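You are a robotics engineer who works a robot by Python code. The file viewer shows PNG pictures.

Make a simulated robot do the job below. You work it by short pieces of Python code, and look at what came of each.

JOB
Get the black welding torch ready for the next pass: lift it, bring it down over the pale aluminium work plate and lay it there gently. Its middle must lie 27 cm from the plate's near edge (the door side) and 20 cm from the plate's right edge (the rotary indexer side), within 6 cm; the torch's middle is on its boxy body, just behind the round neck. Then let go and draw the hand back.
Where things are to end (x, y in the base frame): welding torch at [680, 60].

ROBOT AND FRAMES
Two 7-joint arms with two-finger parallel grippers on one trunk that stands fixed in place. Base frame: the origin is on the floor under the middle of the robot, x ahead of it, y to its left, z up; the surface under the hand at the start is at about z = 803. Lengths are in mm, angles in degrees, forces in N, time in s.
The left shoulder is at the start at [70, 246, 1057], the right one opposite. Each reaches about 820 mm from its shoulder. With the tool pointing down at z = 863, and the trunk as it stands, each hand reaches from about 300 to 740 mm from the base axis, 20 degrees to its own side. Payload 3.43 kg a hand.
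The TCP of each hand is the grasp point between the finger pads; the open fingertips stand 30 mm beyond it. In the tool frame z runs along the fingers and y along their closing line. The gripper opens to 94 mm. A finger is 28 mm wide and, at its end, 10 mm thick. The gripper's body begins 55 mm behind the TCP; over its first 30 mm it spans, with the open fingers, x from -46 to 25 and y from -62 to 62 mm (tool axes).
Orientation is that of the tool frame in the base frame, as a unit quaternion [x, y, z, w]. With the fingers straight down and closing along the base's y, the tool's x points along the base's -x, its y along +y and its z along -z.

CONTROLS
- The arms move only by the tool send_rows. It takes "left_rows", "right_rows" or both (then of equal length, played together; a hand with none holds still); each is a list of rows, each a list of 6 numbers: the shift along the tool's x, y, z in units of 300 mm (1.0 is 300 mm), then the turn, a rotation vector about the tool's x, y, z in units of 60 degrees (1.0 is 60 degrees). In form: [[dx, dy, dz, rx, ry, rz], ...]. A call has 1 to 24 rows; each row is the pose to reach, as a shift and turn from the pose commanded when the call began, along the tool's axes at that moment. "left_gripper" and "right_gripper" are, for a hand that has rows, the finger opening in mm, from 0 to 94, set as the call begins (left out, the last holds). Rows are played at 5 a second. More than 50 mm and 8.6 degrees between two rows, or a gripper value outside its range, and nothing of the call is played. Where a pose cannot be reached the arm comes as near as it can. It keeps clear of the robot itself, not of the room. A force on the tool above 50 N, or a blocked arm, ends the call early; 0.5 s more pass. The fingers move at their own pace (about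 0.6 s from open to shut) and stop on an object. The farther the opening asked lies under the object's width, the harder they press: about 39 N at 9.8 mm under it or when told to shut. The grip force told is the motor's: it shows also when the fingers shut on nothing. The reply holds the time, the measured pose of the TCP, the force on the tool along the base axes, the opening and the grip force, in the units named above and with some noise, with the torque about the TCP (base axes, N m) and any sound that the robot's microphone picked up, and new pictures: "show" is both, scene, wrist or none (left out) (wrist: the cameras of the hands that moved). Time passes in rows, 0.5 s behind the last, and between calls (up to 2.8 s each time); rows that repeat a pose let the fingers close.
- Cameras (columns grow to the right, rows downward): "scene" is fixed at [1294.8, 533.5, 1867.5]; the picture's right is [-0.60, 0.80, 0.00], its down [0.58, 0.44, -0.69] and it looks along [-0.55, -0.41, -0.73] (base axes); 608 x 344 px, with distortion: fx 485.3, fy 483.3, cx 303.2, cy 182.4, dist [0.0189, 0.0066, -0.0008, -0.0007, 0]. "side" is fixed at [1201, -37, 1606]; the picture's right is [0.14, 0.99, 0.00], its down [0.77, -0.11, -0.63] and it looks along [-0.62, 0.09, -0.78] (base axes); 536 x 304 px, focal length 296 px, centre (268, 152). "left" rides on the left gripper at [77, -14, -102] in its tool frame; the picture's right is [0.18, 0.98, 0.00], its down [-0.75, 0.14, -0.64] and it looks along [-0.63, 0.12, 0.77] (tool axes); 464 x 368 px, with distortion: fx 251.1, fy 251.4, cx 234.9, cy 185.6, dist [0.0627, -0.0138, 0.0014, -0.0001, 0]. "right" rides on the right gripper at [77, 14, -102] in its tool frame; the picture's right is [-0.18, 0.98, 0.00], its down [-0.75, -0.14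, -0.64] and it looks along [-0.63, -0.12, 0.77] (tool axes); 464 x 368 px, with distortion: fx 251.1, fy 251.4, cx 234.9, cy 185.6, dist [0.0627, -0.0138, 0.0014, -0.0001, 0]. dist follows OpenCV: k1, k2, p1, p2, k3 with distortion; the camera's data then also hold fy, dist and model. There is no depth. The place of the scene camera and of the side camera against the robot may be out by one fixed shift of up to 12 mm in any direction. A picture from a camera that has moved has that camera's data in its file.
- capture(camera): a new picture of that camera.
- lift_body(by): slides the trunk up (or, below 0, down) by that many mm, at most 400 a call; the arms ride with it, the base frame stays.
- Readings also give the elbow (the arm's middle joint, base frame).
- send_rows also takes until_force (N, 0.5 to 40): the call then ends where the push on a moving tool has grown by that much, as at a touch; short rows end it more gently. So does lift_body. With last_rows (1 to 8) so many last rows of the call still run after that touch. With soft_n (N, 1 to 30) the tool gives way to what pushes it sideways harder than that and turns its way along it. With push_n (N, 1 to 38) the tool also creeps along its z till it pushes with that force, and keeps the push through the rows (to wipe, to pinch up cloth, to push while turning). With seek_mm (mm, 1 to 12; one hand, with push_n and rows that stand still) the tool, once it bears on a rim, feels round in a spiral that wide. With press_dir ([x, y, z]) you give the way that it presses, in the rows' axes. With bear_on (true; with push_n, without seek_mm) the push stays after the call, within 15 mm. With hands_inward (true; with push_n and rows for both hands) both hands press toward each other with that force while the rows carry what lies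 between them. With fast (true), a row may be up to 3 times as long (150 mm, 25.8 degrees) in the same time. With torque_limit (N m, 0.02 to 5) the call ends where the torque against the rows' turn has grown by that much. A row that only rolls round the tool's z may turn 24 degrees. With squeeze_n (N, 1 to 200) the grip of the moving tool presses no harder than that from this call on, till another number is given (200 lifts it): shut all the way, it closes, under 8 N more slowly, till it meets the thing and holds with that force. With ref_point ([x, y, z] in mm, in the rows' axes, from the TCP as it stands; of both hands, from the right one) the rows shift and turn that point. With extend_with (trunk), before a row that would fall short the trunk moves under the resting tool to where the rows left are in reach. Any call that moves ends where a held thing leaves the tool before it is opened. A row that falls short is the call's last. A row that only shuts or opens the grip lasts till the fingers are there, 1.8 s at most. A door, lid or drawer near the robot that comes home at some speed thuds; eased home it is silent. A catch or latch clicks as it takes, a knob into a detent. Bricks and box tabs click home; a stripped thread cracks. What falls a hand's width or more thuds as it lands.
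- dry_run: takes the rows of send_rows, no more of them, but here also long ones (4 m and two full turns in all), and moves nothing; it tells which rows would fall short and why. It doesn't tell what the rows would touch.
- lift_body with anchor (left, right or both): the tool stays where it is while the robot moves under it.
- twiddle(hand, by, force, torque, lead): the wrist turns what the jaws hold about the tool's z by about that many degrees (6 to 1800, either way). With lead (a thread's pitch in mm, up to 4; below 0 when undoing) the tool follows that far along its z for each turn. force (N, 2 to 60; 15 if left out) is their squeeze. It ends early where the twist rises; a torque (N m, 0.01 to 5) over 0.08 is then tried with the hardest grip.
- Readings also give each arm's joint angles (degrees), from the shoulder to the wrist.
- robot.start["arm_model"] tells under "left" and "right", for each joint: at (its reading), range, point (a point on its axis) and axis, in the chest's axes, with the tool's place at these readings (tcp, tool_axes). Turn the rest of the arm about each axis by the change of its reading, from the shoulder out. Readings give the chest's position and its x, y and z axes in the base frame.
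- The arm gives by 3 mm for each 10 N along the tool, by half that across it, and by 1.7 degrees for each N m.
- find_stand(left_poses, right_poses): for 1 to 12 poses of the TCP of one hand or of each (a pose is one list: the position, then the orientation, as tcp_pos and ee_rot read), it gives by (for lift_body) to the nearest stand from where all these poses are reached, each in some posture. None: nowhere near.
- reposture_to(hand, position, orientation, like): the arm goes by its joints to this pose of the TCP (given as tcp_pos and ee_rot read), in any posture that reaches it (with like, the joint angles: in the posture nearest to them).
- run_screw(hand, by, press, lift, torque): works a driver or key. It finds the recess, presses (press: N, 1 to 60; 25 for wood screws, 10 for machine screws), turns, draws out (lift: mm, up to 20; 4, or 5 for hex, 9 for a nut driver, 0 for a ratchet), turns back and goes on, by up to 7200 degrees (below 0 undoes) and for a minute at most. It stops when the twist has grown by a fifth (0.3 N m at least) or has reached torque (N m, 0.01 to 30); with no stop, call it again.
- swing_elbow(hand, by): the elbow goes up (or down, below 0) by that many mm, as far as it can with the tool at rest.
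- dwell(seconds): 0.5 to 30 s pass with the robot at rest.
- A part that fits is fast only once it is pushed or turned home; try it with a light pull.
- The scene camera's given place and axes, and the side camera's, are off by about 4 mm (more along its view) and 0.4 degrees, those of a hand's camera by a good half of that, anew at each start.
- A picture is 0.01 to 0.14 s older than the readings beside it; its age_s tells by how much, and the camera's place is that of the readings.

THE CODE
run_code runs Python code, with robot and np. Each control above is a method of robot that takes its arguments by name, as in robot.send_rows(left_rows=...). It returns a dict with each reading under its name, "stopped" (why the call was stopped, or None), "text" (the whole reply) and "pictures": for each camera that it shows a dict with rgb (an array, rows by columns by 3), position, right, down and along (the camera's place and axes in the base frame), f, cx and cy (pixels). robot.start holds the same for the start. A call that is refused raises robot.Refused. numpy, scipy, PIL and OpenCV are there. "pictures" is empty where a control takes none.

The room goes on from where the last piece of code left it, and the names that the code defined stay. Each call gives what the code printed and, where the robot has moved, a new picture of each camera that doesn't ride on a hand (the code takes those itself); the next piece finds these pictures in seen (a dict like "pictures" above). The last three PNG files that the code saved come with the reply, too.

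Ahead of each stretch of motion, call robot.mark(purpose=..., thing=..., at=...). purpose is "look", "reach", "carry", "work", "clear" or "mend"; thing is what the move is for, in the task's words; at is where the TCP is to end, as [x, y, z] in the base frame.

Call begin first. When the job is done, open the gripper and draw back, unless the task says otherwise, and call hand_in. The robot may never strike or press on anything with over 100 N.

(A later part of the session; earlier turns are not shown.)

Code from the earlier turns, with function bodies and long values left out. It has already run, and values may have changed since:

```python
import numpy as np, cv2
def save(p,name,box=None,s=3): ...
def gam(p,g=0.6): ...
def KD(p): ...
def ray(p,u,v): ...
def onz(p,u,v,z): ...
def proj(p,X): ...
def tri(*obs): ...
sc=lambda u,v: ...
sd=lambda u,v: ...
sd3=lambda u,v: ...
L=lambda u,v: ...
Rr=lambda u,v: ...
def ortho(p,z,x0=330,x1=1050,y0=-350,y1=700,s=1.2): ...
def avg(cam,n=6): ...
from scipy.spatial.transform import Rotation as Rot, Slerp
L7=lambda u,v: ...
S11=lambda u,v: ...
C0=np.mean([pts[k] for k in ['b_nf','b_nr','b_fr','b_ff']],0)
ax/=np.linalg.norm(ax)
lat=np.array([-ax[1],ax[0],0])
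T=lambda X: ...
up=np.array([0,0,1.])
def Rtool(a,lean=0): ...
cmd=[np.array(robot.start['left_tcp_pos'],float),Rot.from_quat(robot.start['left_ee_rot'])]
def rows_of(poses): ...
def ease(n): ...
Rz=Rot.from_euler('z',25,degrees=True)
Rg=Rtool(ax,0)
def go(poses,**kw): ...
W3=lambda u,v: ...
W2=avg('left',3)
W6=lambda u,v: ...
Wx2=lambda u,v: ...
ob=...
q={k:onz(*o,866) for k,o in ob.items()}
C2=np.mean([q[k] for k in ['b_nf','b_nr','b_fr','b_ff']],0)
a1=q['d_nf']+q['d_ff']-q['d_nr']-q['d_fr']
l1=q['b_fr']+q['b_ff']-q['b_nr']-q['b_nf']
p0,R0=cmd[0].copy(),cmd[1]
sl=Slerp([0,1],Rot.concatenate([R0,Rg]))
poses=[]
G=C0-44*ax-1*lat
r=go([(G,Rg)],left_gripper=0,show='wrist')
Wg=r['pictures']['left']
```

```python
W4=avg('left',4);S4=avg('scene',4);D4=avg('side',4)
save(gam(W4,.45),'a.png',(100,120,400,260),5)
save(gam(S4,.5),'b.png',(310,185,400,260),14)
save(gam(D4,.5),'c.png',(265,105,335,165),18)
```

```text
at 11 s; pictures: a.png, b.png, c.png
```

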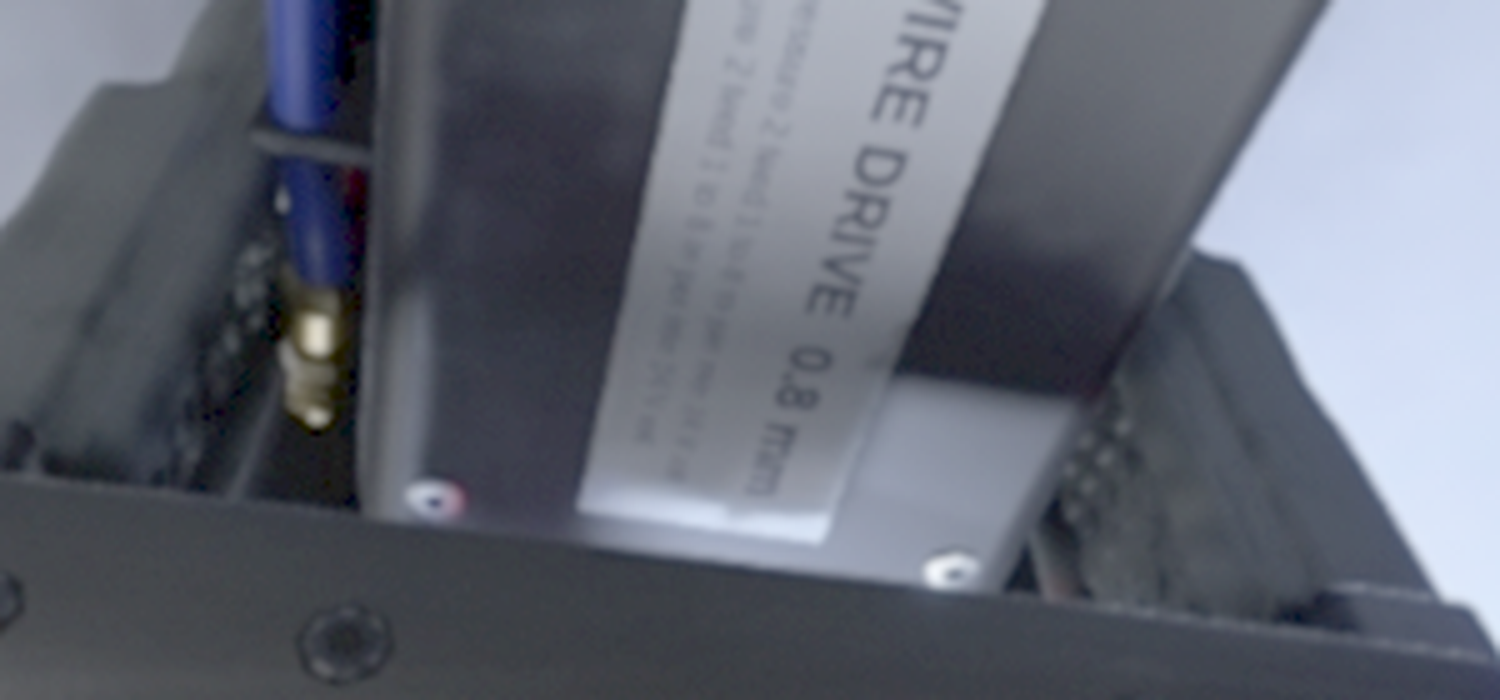

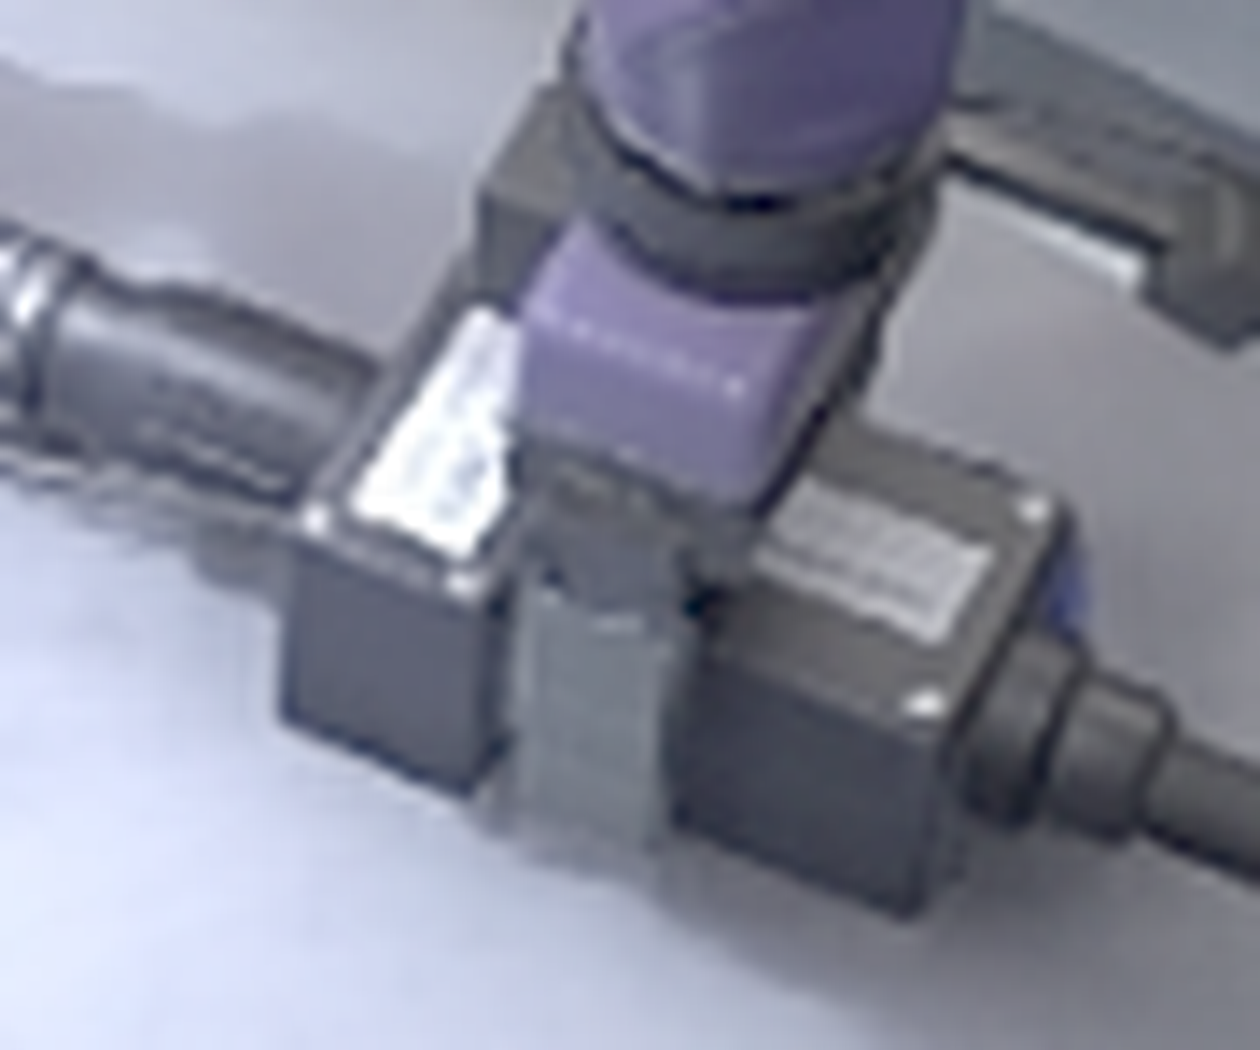

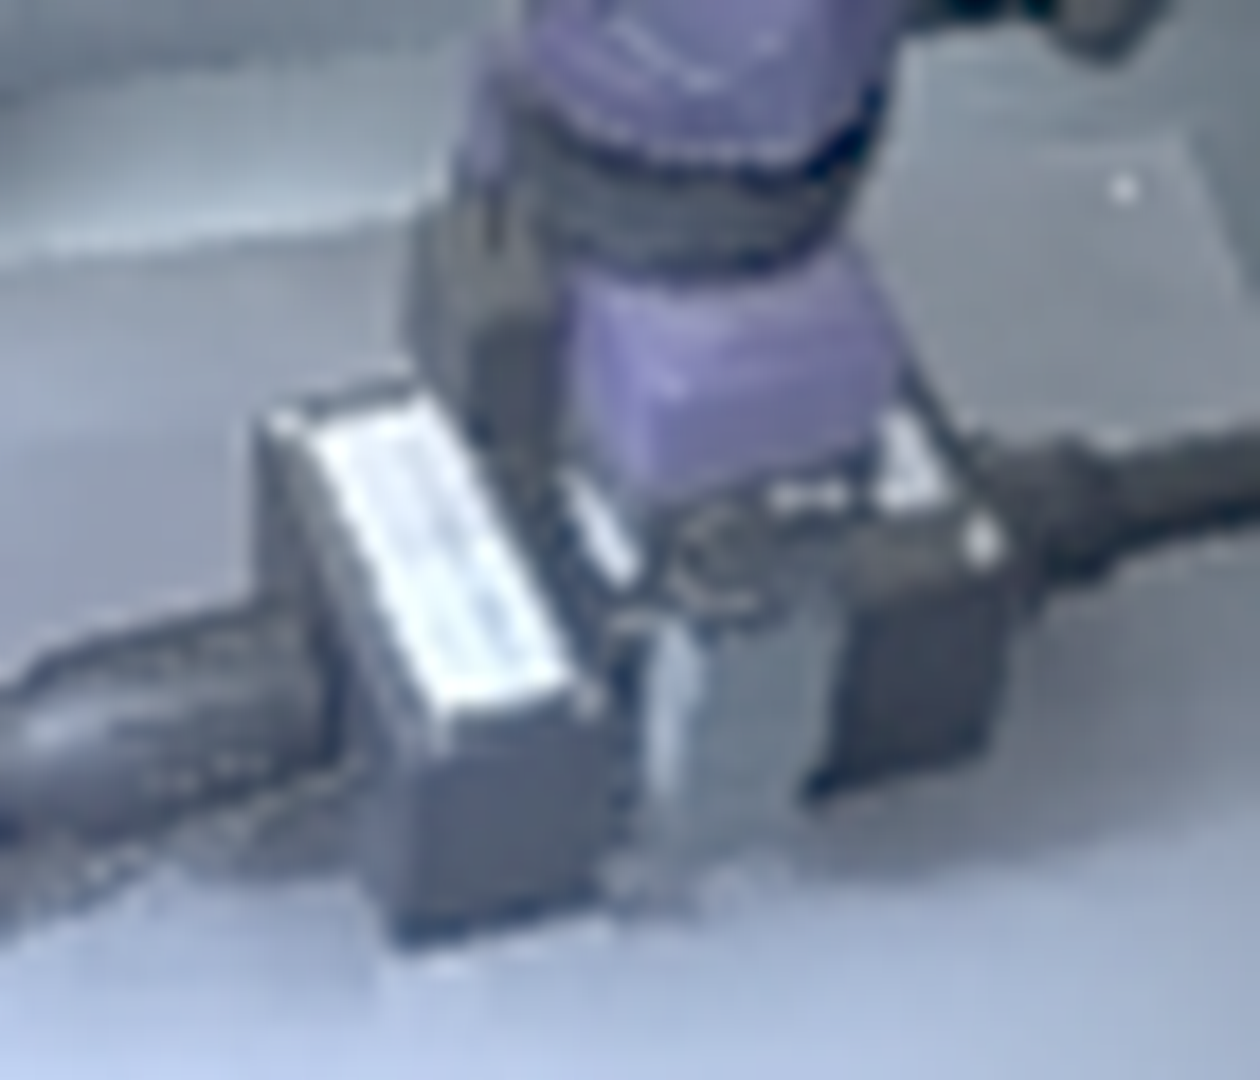

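```python
p0=cmd[0].copy()
robot.mark(purpose='carry',thing='welding torch',at=(p0+35*up).round().tolist())
r=go([(p0+35*up*t,Rg) for t in ease(6)],show='wrist')
save(gam(r['pictures']['left']),'a.png',None,3)
S5=avg('scene',2);save(gam(S5,.5),'b.png',(220,150,440,270),6)
```

```text
{'stopped': None, 'clock': 13.1, 'left_tcp_pos': [545.6, 166.8, 877.0], 'left_ee_rot': [0.649, 0.761, -0.002, -0.004], 'left_force': [-1.0, 0.9, -20.0], 'left_wrist_torque': [0.13, 0.1, 0.06], 'left_opening': 83.0, 'left_finger_force': 39.2, 'left_joint angles': [138.8, 4.4, 16.7, 90.8, -2.1, -60.4, -43.0], 'left_elbow': [282.6, 260.5, 1254.9], "left joints allow a turn about the tool's z of": [170.0, -110.0], 'chest position': [2.4, 0.1, 1056.9]}
at 13 s; pictures: scene, side, a.png, b.png
```

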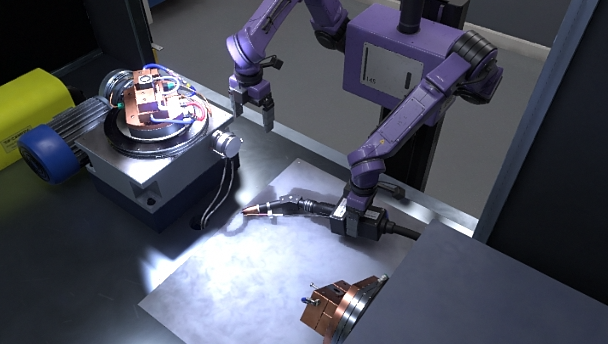

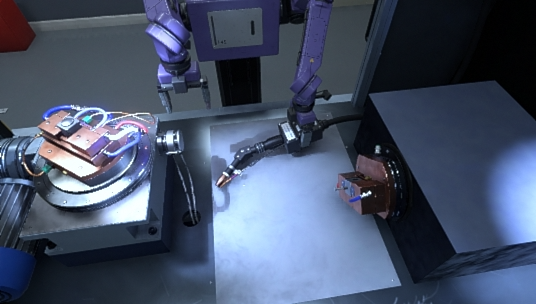

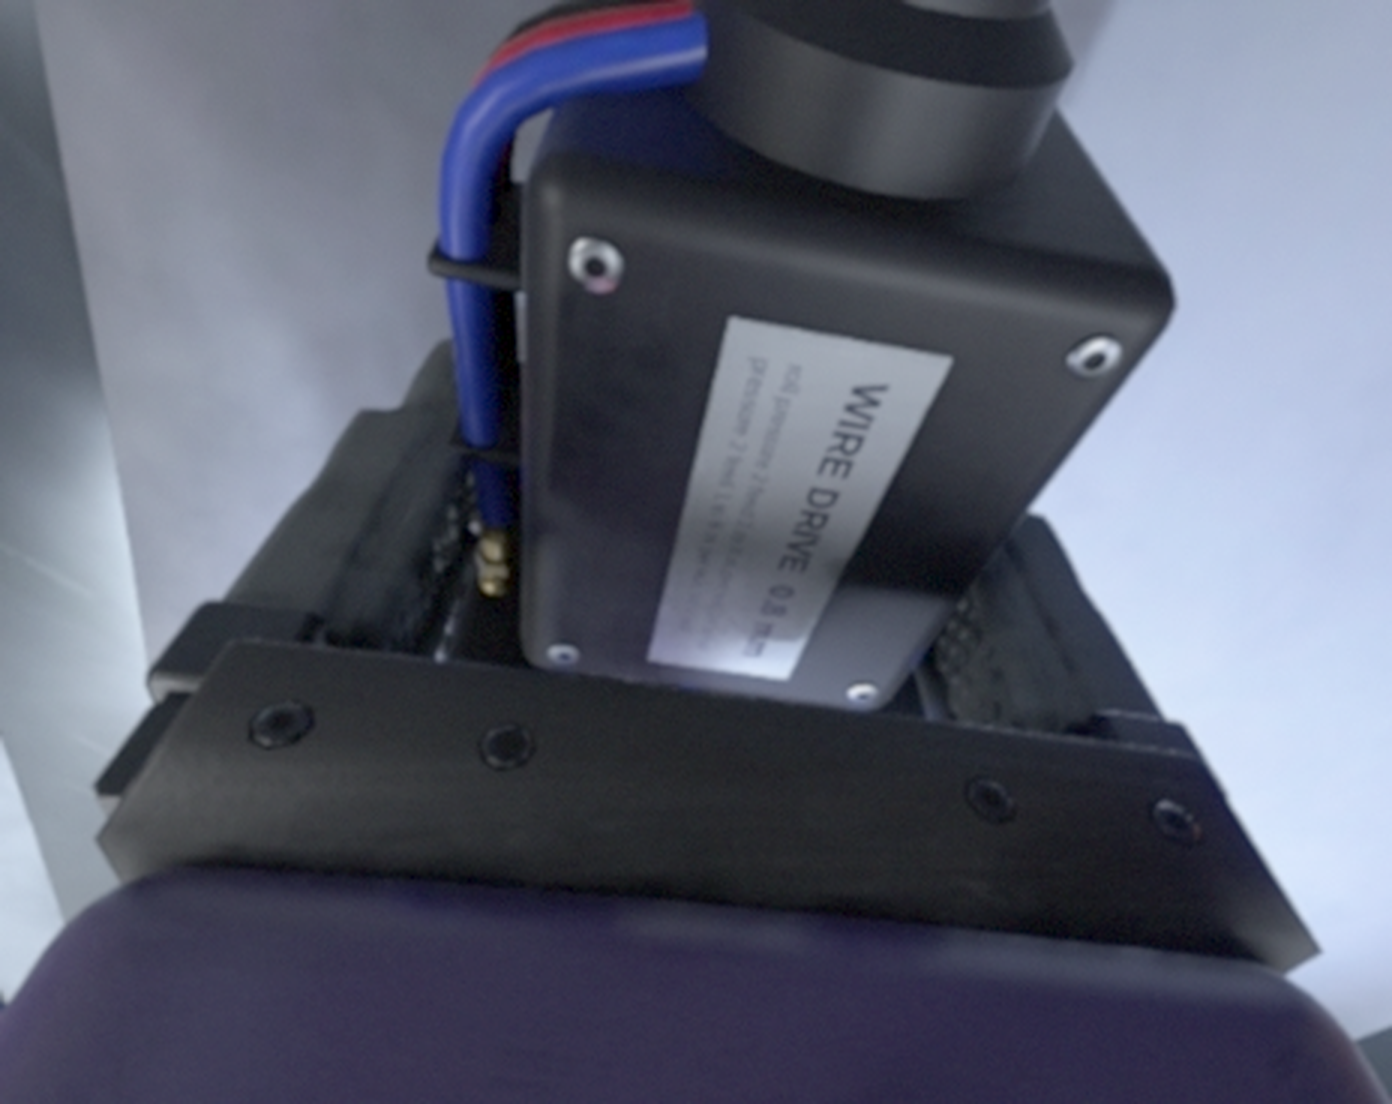

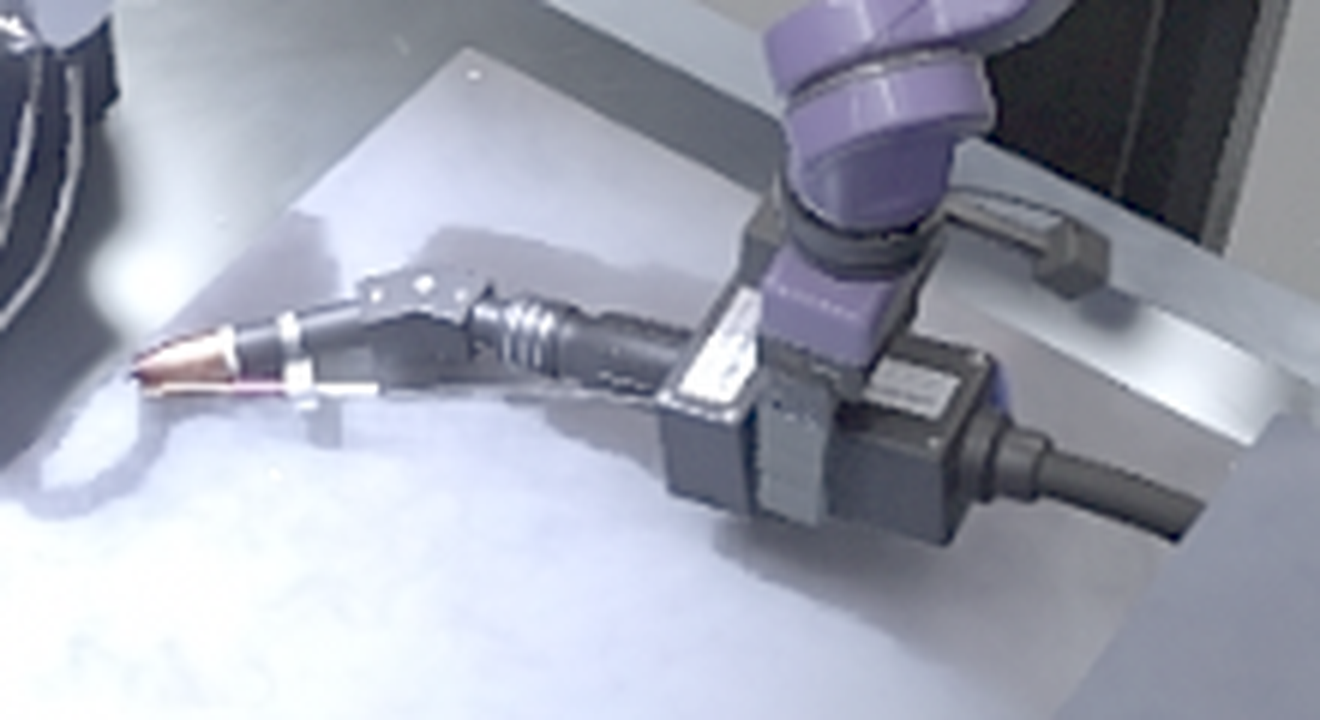

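```python
from scipy.optimize import least_squares
W5=r['pictures']['left'];r5=r
px_g=np.array([(608,193),(1087,293),(870,701),(560,660),(739,251),(952,293),(793,685),(648,666)])/3-.5
px_5=np.array([(595,265),(1094,357),(861,693),(562,654),(730,317),(951,356),(787,679),(650,660)])/3-.5
def toolframe(p):
    Rc=np.c_[p['right'],p['down'],p['along']];return Rc,np.array(p['position'])
for z in (862,864,866,868):
    m=np.array([onz(Wg,u,v,z) for u,v in px_g]);print(z,[T(x)[:2].tolist() for x in m[:4]])
Xg=np.array([onz(Wg,u,v,865 if i<4 else 864) for i,(u,v) in enumerate(px_g)])
tg=np.array([543.9,170.2,842.2]);Rtg=Rot.from_quat([0.65,0.76,-0.004,-0.004])
def fit(p,px):
    f=lambda x:(proj(p,Rot.from_rotvec(x[3:]).apply(Xg-tg)+tg+x[:3])-px).ravel()
    s=least_squares(f,np.r_[np.array(p['position'])-Wg['position'],0,0,0]);return s.x,np.abs(s.fun).max()
x,e=fit(W5,px_5);print(x[:3]@np.c_[ax,lat,up],np.degrees(x[3:])@np.c_[ax,lat,up],e)
x,e=fit(Wg,px_5);print('in hand',x[:3]@np.c_[ax,lat,up],np.degrees(x[3:])@np.c_[ax,lat,up],e)
Rm=Rot.from_rotvec(x[3:]).as_matrix();pv=np.linalg.lstsq(np.eye(3)-Rm,x[:3],rcond=1e-3)[0];print('pivot from tcp',pv@np.c_[ax,lat,up])
print(r['text'])
```

```text
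862 [[-102.4, -21.8], [-101.6, 29.6], [-32.8, 28.3], [-32.9, -22.8]]
864 [[-103.0, -21.7], [-102.2, 28.5], [-35.1, 27.2], [-35.2, -22.6]]
866 [[-103.5, -21.5], [-102.7, 27.4], [-37.3, 26.2], [-37.4, -22.4]]
868 [[-104.1, -21.3], [-103.3, 26.3], [-39.5, 25.1], [-39.7, -22.2]]
[ 2.47647125 -0.40827993 34.68059482] [-0.11949996  9.93569859  0.62299224] 0.7880336591211545
in hand [-0.62160025 -0.02318674 -1.69610095] [-0.31437736  9.89600904  0.26680697] 0.7901390247931488
pivot from tcp [-10.08659438  -0.39432145   2.74060209]
clock: 13.1
left_tcp_pos: [545.6, 166.8, 877.0]
left_ee_rot: [0.649, 0.761, -0.002, -0.004]
left_force: [-1.0, 0.9, -20.0]
left_wrist_torque: [0.13, 0.1, 0.06]
left_opening: 83.0
left_finger_force: 39.2
left_joint angles: [138.8, 4.4, 16.7, 90.8, -2.1, -60.4, -43.0]
left_elbow: [282.6, 260.5, 1254.9]
right_tcp_pos: [566.1, -164.1, 1070.4]
right_ee_rot: [0.0, 1.0, 0.0, -0.001]
right_force: [-0.4, 0.6, -0.4]
right_wrist_torque: [-0.01, 0.06, -0.02]
right_opening: 94.1
right_finger_force: 0.1
right_joint angles: [151.0, -2.4, 11.0, 72.1, 25.2, -94.6, 39.9]
right_elbow: [234.8, -230.8, 1295.1]
left joints allow a turn about the tool's z of: [170.0, -110.0]
trunk travel left (down, up): [-639.0, 201.0]
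chest position: [2.4, 0.1, 1056.9]
chest axes: [[1.0, 0.0, -0.0025], [0.0, 1.0, -0.0007], [0.0025, 0.0007, 1.0]]
stops so far: 1, the hardest at 55 N
at 13 s; pictures: none, as the robot has not moved
```

```python
p0=cmd[0].copy();piv=p0-10*ax+3*up
def leanpose(l,dz=0):
    Q=Rot.from_rotvec(-lat*np.radians(l));return (piv+Q.apply(p0-piv)+dz*up,Q*Rg)
poses=[leanpose(14*t) for t in ease(8)]
print(poses[-1][1].apply([0,0,1]),Rtool(ax,14).apply([0,0,1]))
pl,Rl=leanpose(23)
print(robot.dry_run(left_rows=rows_of(poses+[leanpose(23,40),(np.array([650,100,920.]),Rz*Rl),(np.array([650,100,840.]),Rz*Rl)]))['text'])
robot.mark(purpose='mend',thing='welding torch',at=poses[-1][0].round().tolist())
r=go(poses,show='wrist')
W6_=r['pictures']['left'];save(gam(W6_),'a.png',None,3)
S6=avg('scene',2);save(gam(S6,.5),'b.png',(220,150,440,270),6)
```

```text
[ 0.03851119 -0.23883696 -0.97029573] [ 0.03851119 -0.23883696 -0.97029573]
every row is in reach
{'stopped': None, 'clock': 15.3, 'left_tcp_pos': [546.4, 168.3, 880.0], 'left_ee_rot': [0.643, 0.757, -0.077, 0.089], 'left_force': [0.1, -0.4, -20.7], 'left_wrist_torque': [0.4, 0.24, 0.01], 'left_opening': 82.6, 'left_finger_force': 38.5, 'left_joint angles': [138.7, 16.1, 19.3, 94.5, -1.6, -53.5, -51.7], 'left_elbow': [276.6, 316.3, 1251.2], "left joints allow a turn about the tool's z of": [160.0, -200.0], 'chest position': [2.5, -0.0, 1056.8]}
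at 15 s; pictures: scene, side, a.png, b.png
```

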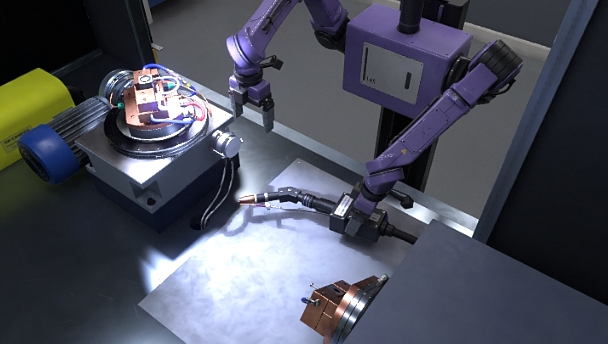

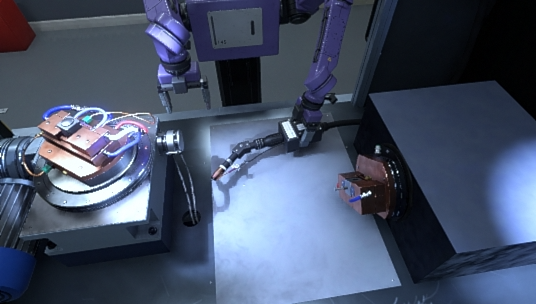

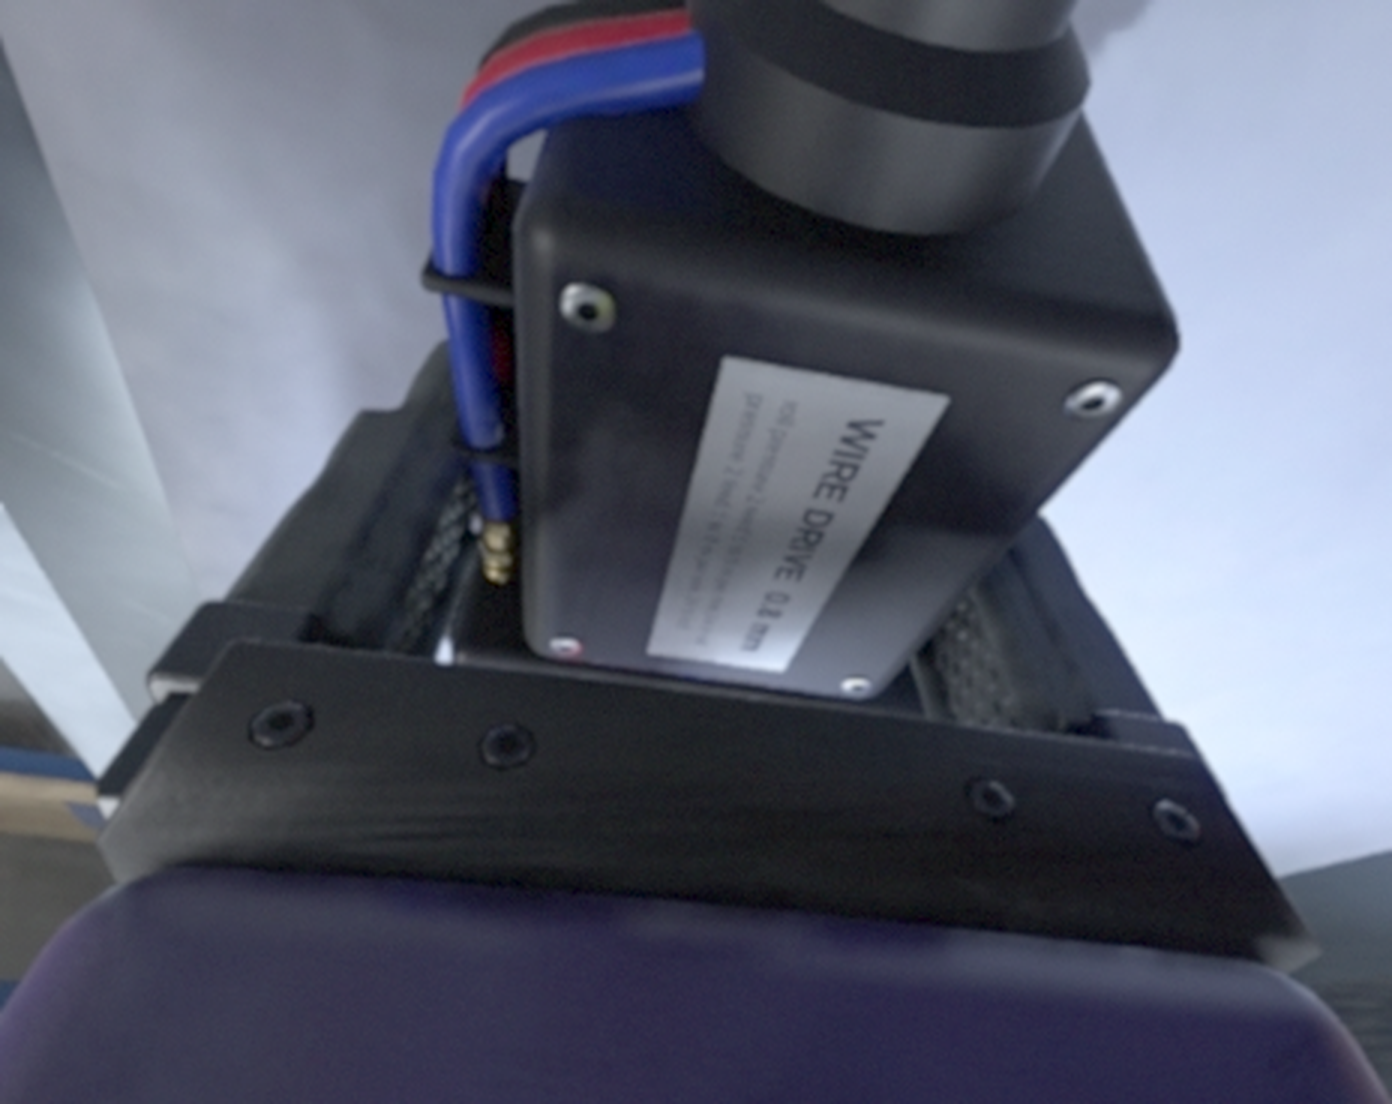

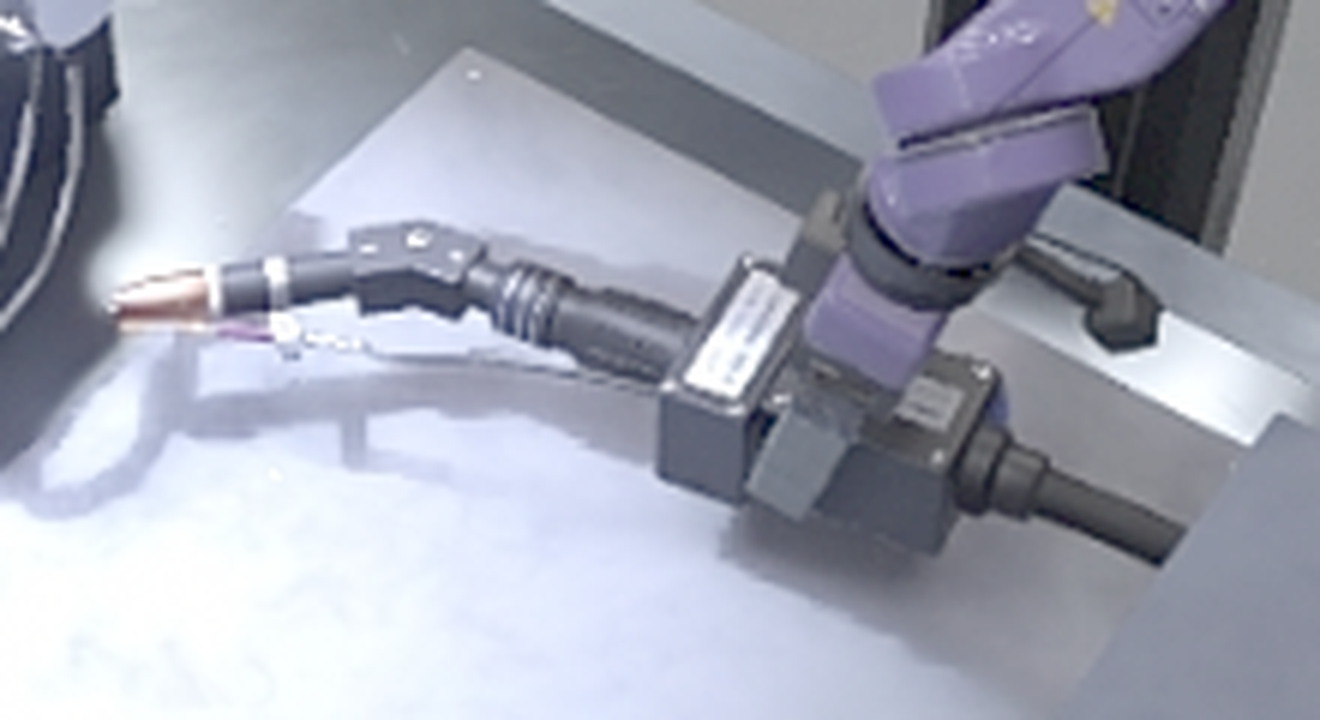

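```python
px_6=np.array([(587,309),(1093,400),(855,686),(565,647),(723,356),(949,396),(785,671),(648,654)])/3-.5
x,e=fit(Wg,px_6);print('in hand',x[:3]@np.c_[ax,lat,up],np.degrees(x[3:])@np.c_[ax,lat,up],e)
x,e=fit(W6_,px_6);print('world',x[:3]@np.c_[ax,lat,up],np.degrees(x[3:])@np.c_[ax,lat,up],e)
Qw=Rot.from_rotvec(x[3:]);tw=x[:3]
Mg=C0+0*ax+2.3*lat;Mg[2]=834      # torch middle as it lay when gripped
Mnow=Qw.apply(Mg-tg)+tg+tw;print(Mnow)
pm,Rm_=np.array(r['left_tcp_pos']),Rot.from_quat(r['left_ee_rot'])
print('cmd-meas',cmd[0]-pm,(cmd[1]*Rm_.inv()).as_rotvec(degrees=True))
Qd=Rz*Qw.inv();Mt=np.array([680,60,834.])
Pend=Mt+Qd.apply(pm-Mnow);Rend=Qd*cmd[1]
print(Pend,Rend.as_quat(),'tip',Mt+Rz.apply(np.array([686,-129,834])-Mg))
print('post',onz(*sd3(1058,315),803),onz(*sd3(1090,320),803))
from scipy.interpolate import BPoly
p0,R0=cmd[0].copy(),cmd[1];pe=Pend+22*up
B=BPoly(np.array([p0,p0+55*up,pe+65*up,pe])[:,None,:],[0,1]);sl=Slerp([0,1],Rot.concatenate([R0,Rend]))
ts=.5*ease(18)+.5*np.arange(1,19)/18
carry=[(B(t),sl(min(1,t*t*(3-2*t)))) for t in ts]
print(np.array([p for p,_ in carry]).round())
print(robot.dry_run(left_rows=rows_of(carry+[(Pend-8*up,Rend)]))['text'])
```

```text
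in hand [-1.25116541 -0.05083885 -2.79117227] [-0.13771305 15.52148904  0.2604623 ] 0.8192750627337659
world [ 1.17472026  0.52012824 34.51021094] [0.05036615 1.71206492 0.7959451 ] 0.8186591188215004
[558.12470945 123.41190673 867.09714558]
cmd-meas [ 0.226704   -1.76852366  1.00833178] [-0.45995427 -0.19797484 -0.13575544]
[650.70859869  96.44441681 845.52005532] [ 0.46987806  0.87208438 -0.06513303  0.12017122] tip [ 904.01603597 -114.73960632  834.        ]
post [367.26856396 424.5745     803.        ] [382.81193531 463.47678884 803.        ]
[[547. 166. 886.]
 [548. 165. 892.]
 [551. 164. 898.]
 [555. 161. 904.]
 [561. 157. 910.]
 [569. 152. 914.]
 [578. 146. 918.]
 [588. 139. 919.]
 [599. 131. 919.]
 [609. 124. 918.]
 [620. 117. 914.]
 [629. 111. 909.]
 [636. 106. 903.]
 [642. 102. 896.]
 [647.  99. 888.]
 [649.  98. 881.]
 [650.  97. 874.]
 [651.  96. 868.]]
every row is in reach
at 15 s; pictures: scene, side
```

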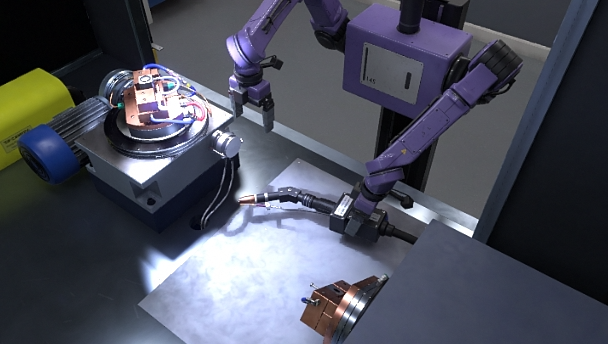

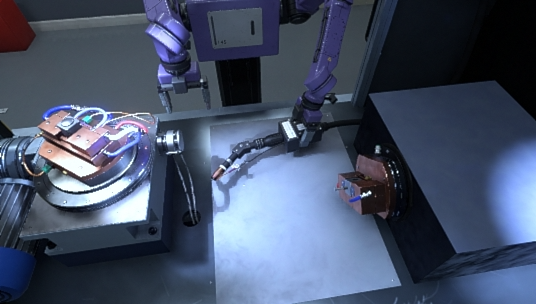

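```python
B=BPoly(np.array([p0,p0+90*up,pe+105*up,pe])[:,None,:],[0,1])
ts=.5*ease(20)+.5*np.arange(1,21)/20
carry=[(B(t),sl(min(1,t*t*(3-2*t)))) for t in ts]
robot.mark(purpose='carry',thing='welding torch',at=Pend.round().tolist())
r=go(carry,show='wrist')
W7=r['pictures']['left'];save(gam(W7),'a.png',None,3)
S7=avg('scene',2);save(gam(S7,.8),'b.png',(150,150,440,320),5)
D7=avg('side',2);save(gam(D7,.7),'c.png',(180,90,420,290),5)
```

```text
{'stopped': None, 'clock': 20.5, 'left_tcp_pos': [647.9, 96.1, 866.2], 'left_ee_rot': [0.473, 0.871, -0.066, 0.119], 'left_force': [-0.4, -0.5, -19.4], 'left_wrist_torque': [0.36, 0.46, -0.04], 'left_opening': 82.6, 'left_finger_force': 38.5, 'left_joint angles': [122.5, -0.1, 19.4, 64.5, 9.0, -57.1, -28.8], 'left_elbow': [330.3, 236.4, 1190.1], "left joints allow a turn about the tool's z of": [170.0, -200.0], 'chest position': [2.7, -0.2, 1056.9]}
at 21 s; pictures: scene, side, a.png, b.png, c.png
```

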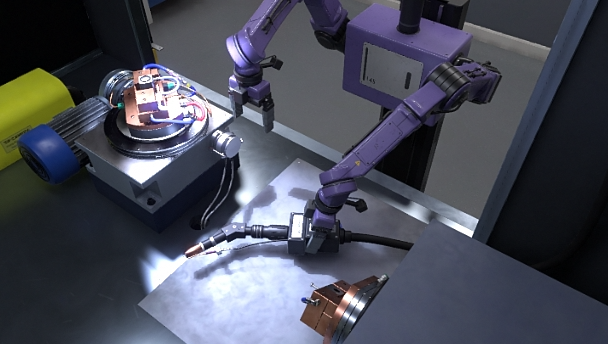

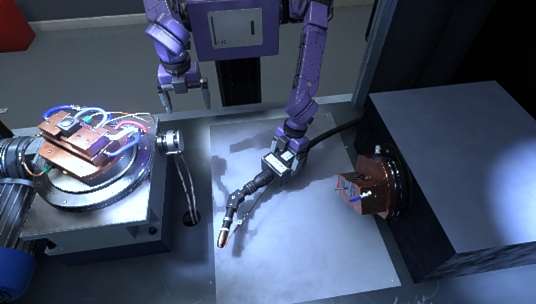

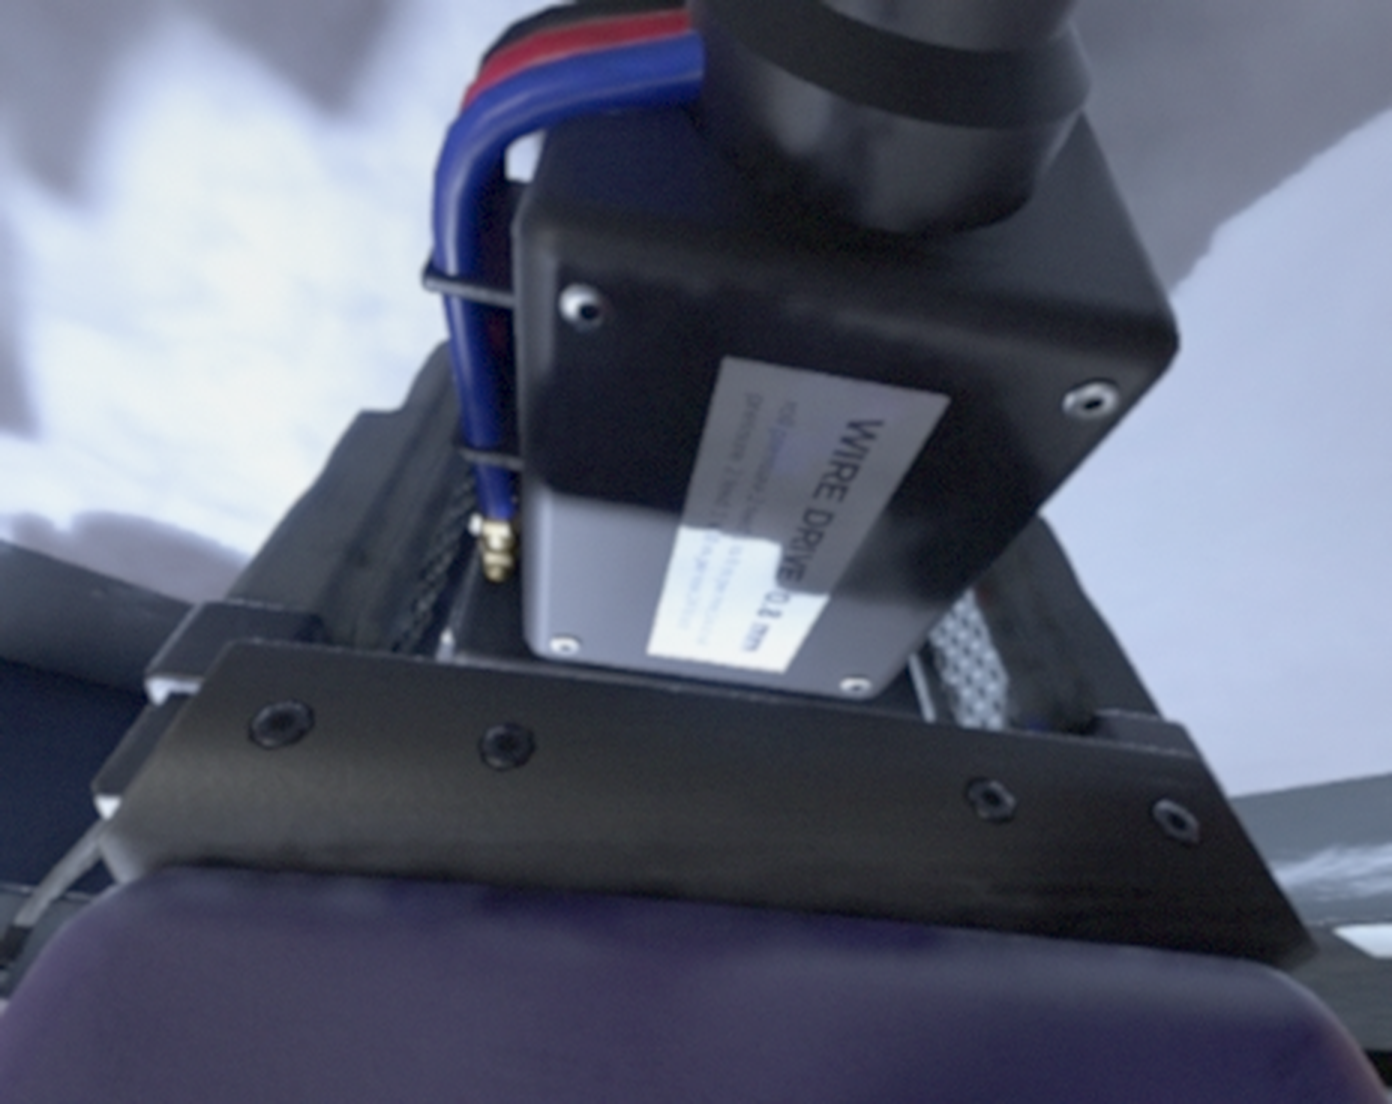

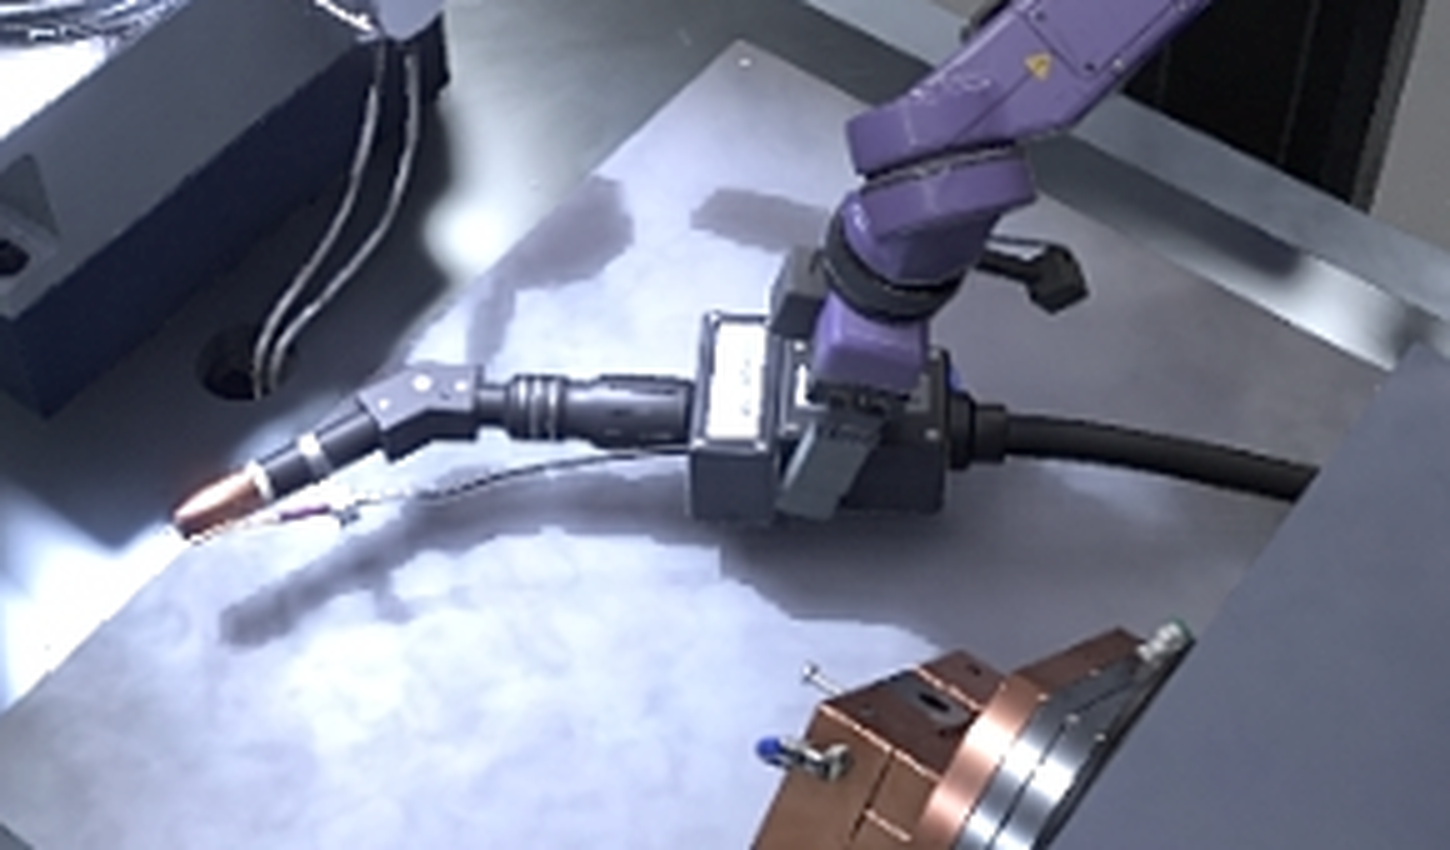

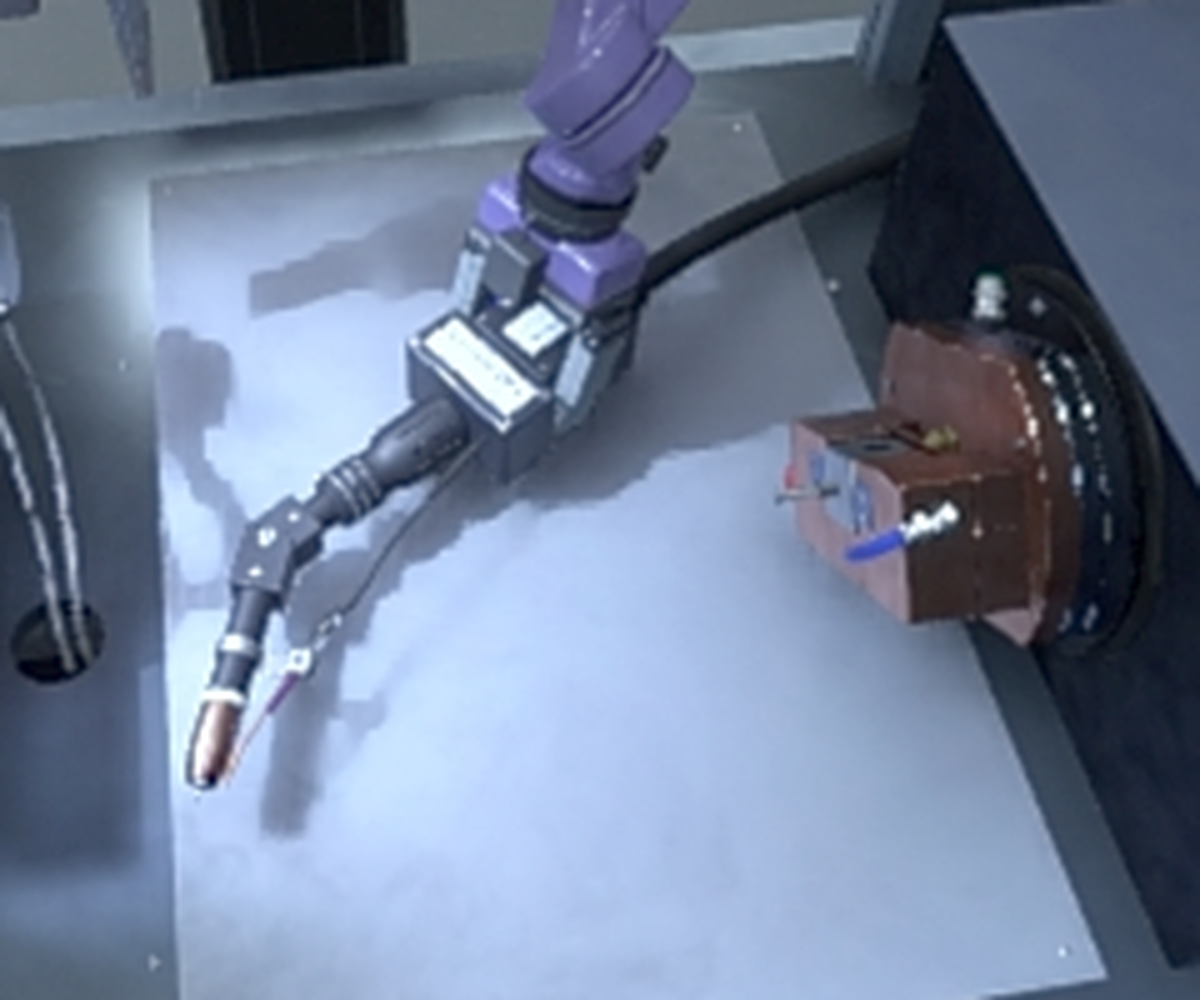

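```python
p0,R0=cmd[0].copy(),cmd[1]
poses=[(p0+np.array([min(2,d/6),0,-d]),R0) for d in (3,7,11,14,17,19,21,22.5,24,25.5,27,28.5,30)]
robot.mark(purpose='carry',thing='welding torch',at=Pend.round().tolist())
r=go(poses,until_force=14,show='wrist')
print(r['text'])
W8=r['pictures']['left'];save(gam(W8),'a.png',None,2)
S8=avg('scene',2);save(gam(S8,.8),'b.png',(150,150,440,320),5)
```

```text
{'stopped': "stopped in row 13 (left hand): the force on the tool changed by as much as was asked; the commanded pose now lies on the row's line, as far along as the tool got", 'clock': 23.7, 'left_tcp_pos': [649.5, 97.7, 846.0], 'left_ee_rot': [0.472, 0.871, -0.067, 0.118], 'left_force': [-0.2, -0.6, -14.1], 'left_wrist_torque': [0.07, 0.57, -0.12], 'left_opening': 82.6, 'left_finger_force': 38.2, 'left_joint angles': [120.0, -0.1, 19.2, 63.8, 8.4, -55.3, -30.0], 'left_elbow': [334.6, 237.2, 1175.9], "left joints allow a turn about the tool's z of": [170.0, -210.0], 'chest position': [1.8, -0.4, 1056.6]}
clock: 23.7
left_tcp_pos: [649.5, 97.7, 846.0]
left_ee_rot: [0.472, 0.871, -0.067, 0.118]
left_force: [-0.2, -0.6, -14.1]
left_wrist_torque: [0.07, 0.57, -0.12]
left_opening: 82.6
left_finger_force: 38.2
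left_joint angles: [120.0, -0.1, 19.2, 63.8, 8.4, -55.3, -30.0]
left_elbow: [334.6, 237.2, 1175.9]
right_tcp_pos: [566.0, -164.9, 1069.5]
right_ee_rot: [0.0, 1.0, 0.0, -0.001]
right_force: [0.5, -0.6, 0.9]
right_wrist_torque: [0.0, -0.02, -0.02]
right_opening: 94.1
right_finger_force: 0.0
right_joint angles: [151.0, -2.4, 11.0, 72.1, 25.2, -94.6, 39.9]
right_elbow: [237.4, -231.4, 1295.1]
left joints allow a turn about the tool's z of: [170.0, -210.0]
trunk travel left (down, up): [-638.0, 202.0]
chest position: [1.8, -0.4, 1056.6]
chest axes: [[1.0, -0.0002, -0.0023], [0.0002, 1.0, 0.0], [0.0023, 0.0, 1.0]]
stops so far: 1, the hardest at 55 N
stopped in row 13 (left hand): the force on the tool changed by as much as was asked; the commanded pose now lies on the row's line, as far along as the tool got
at 24 s; pictures: scene, side, a.png, b.png
```

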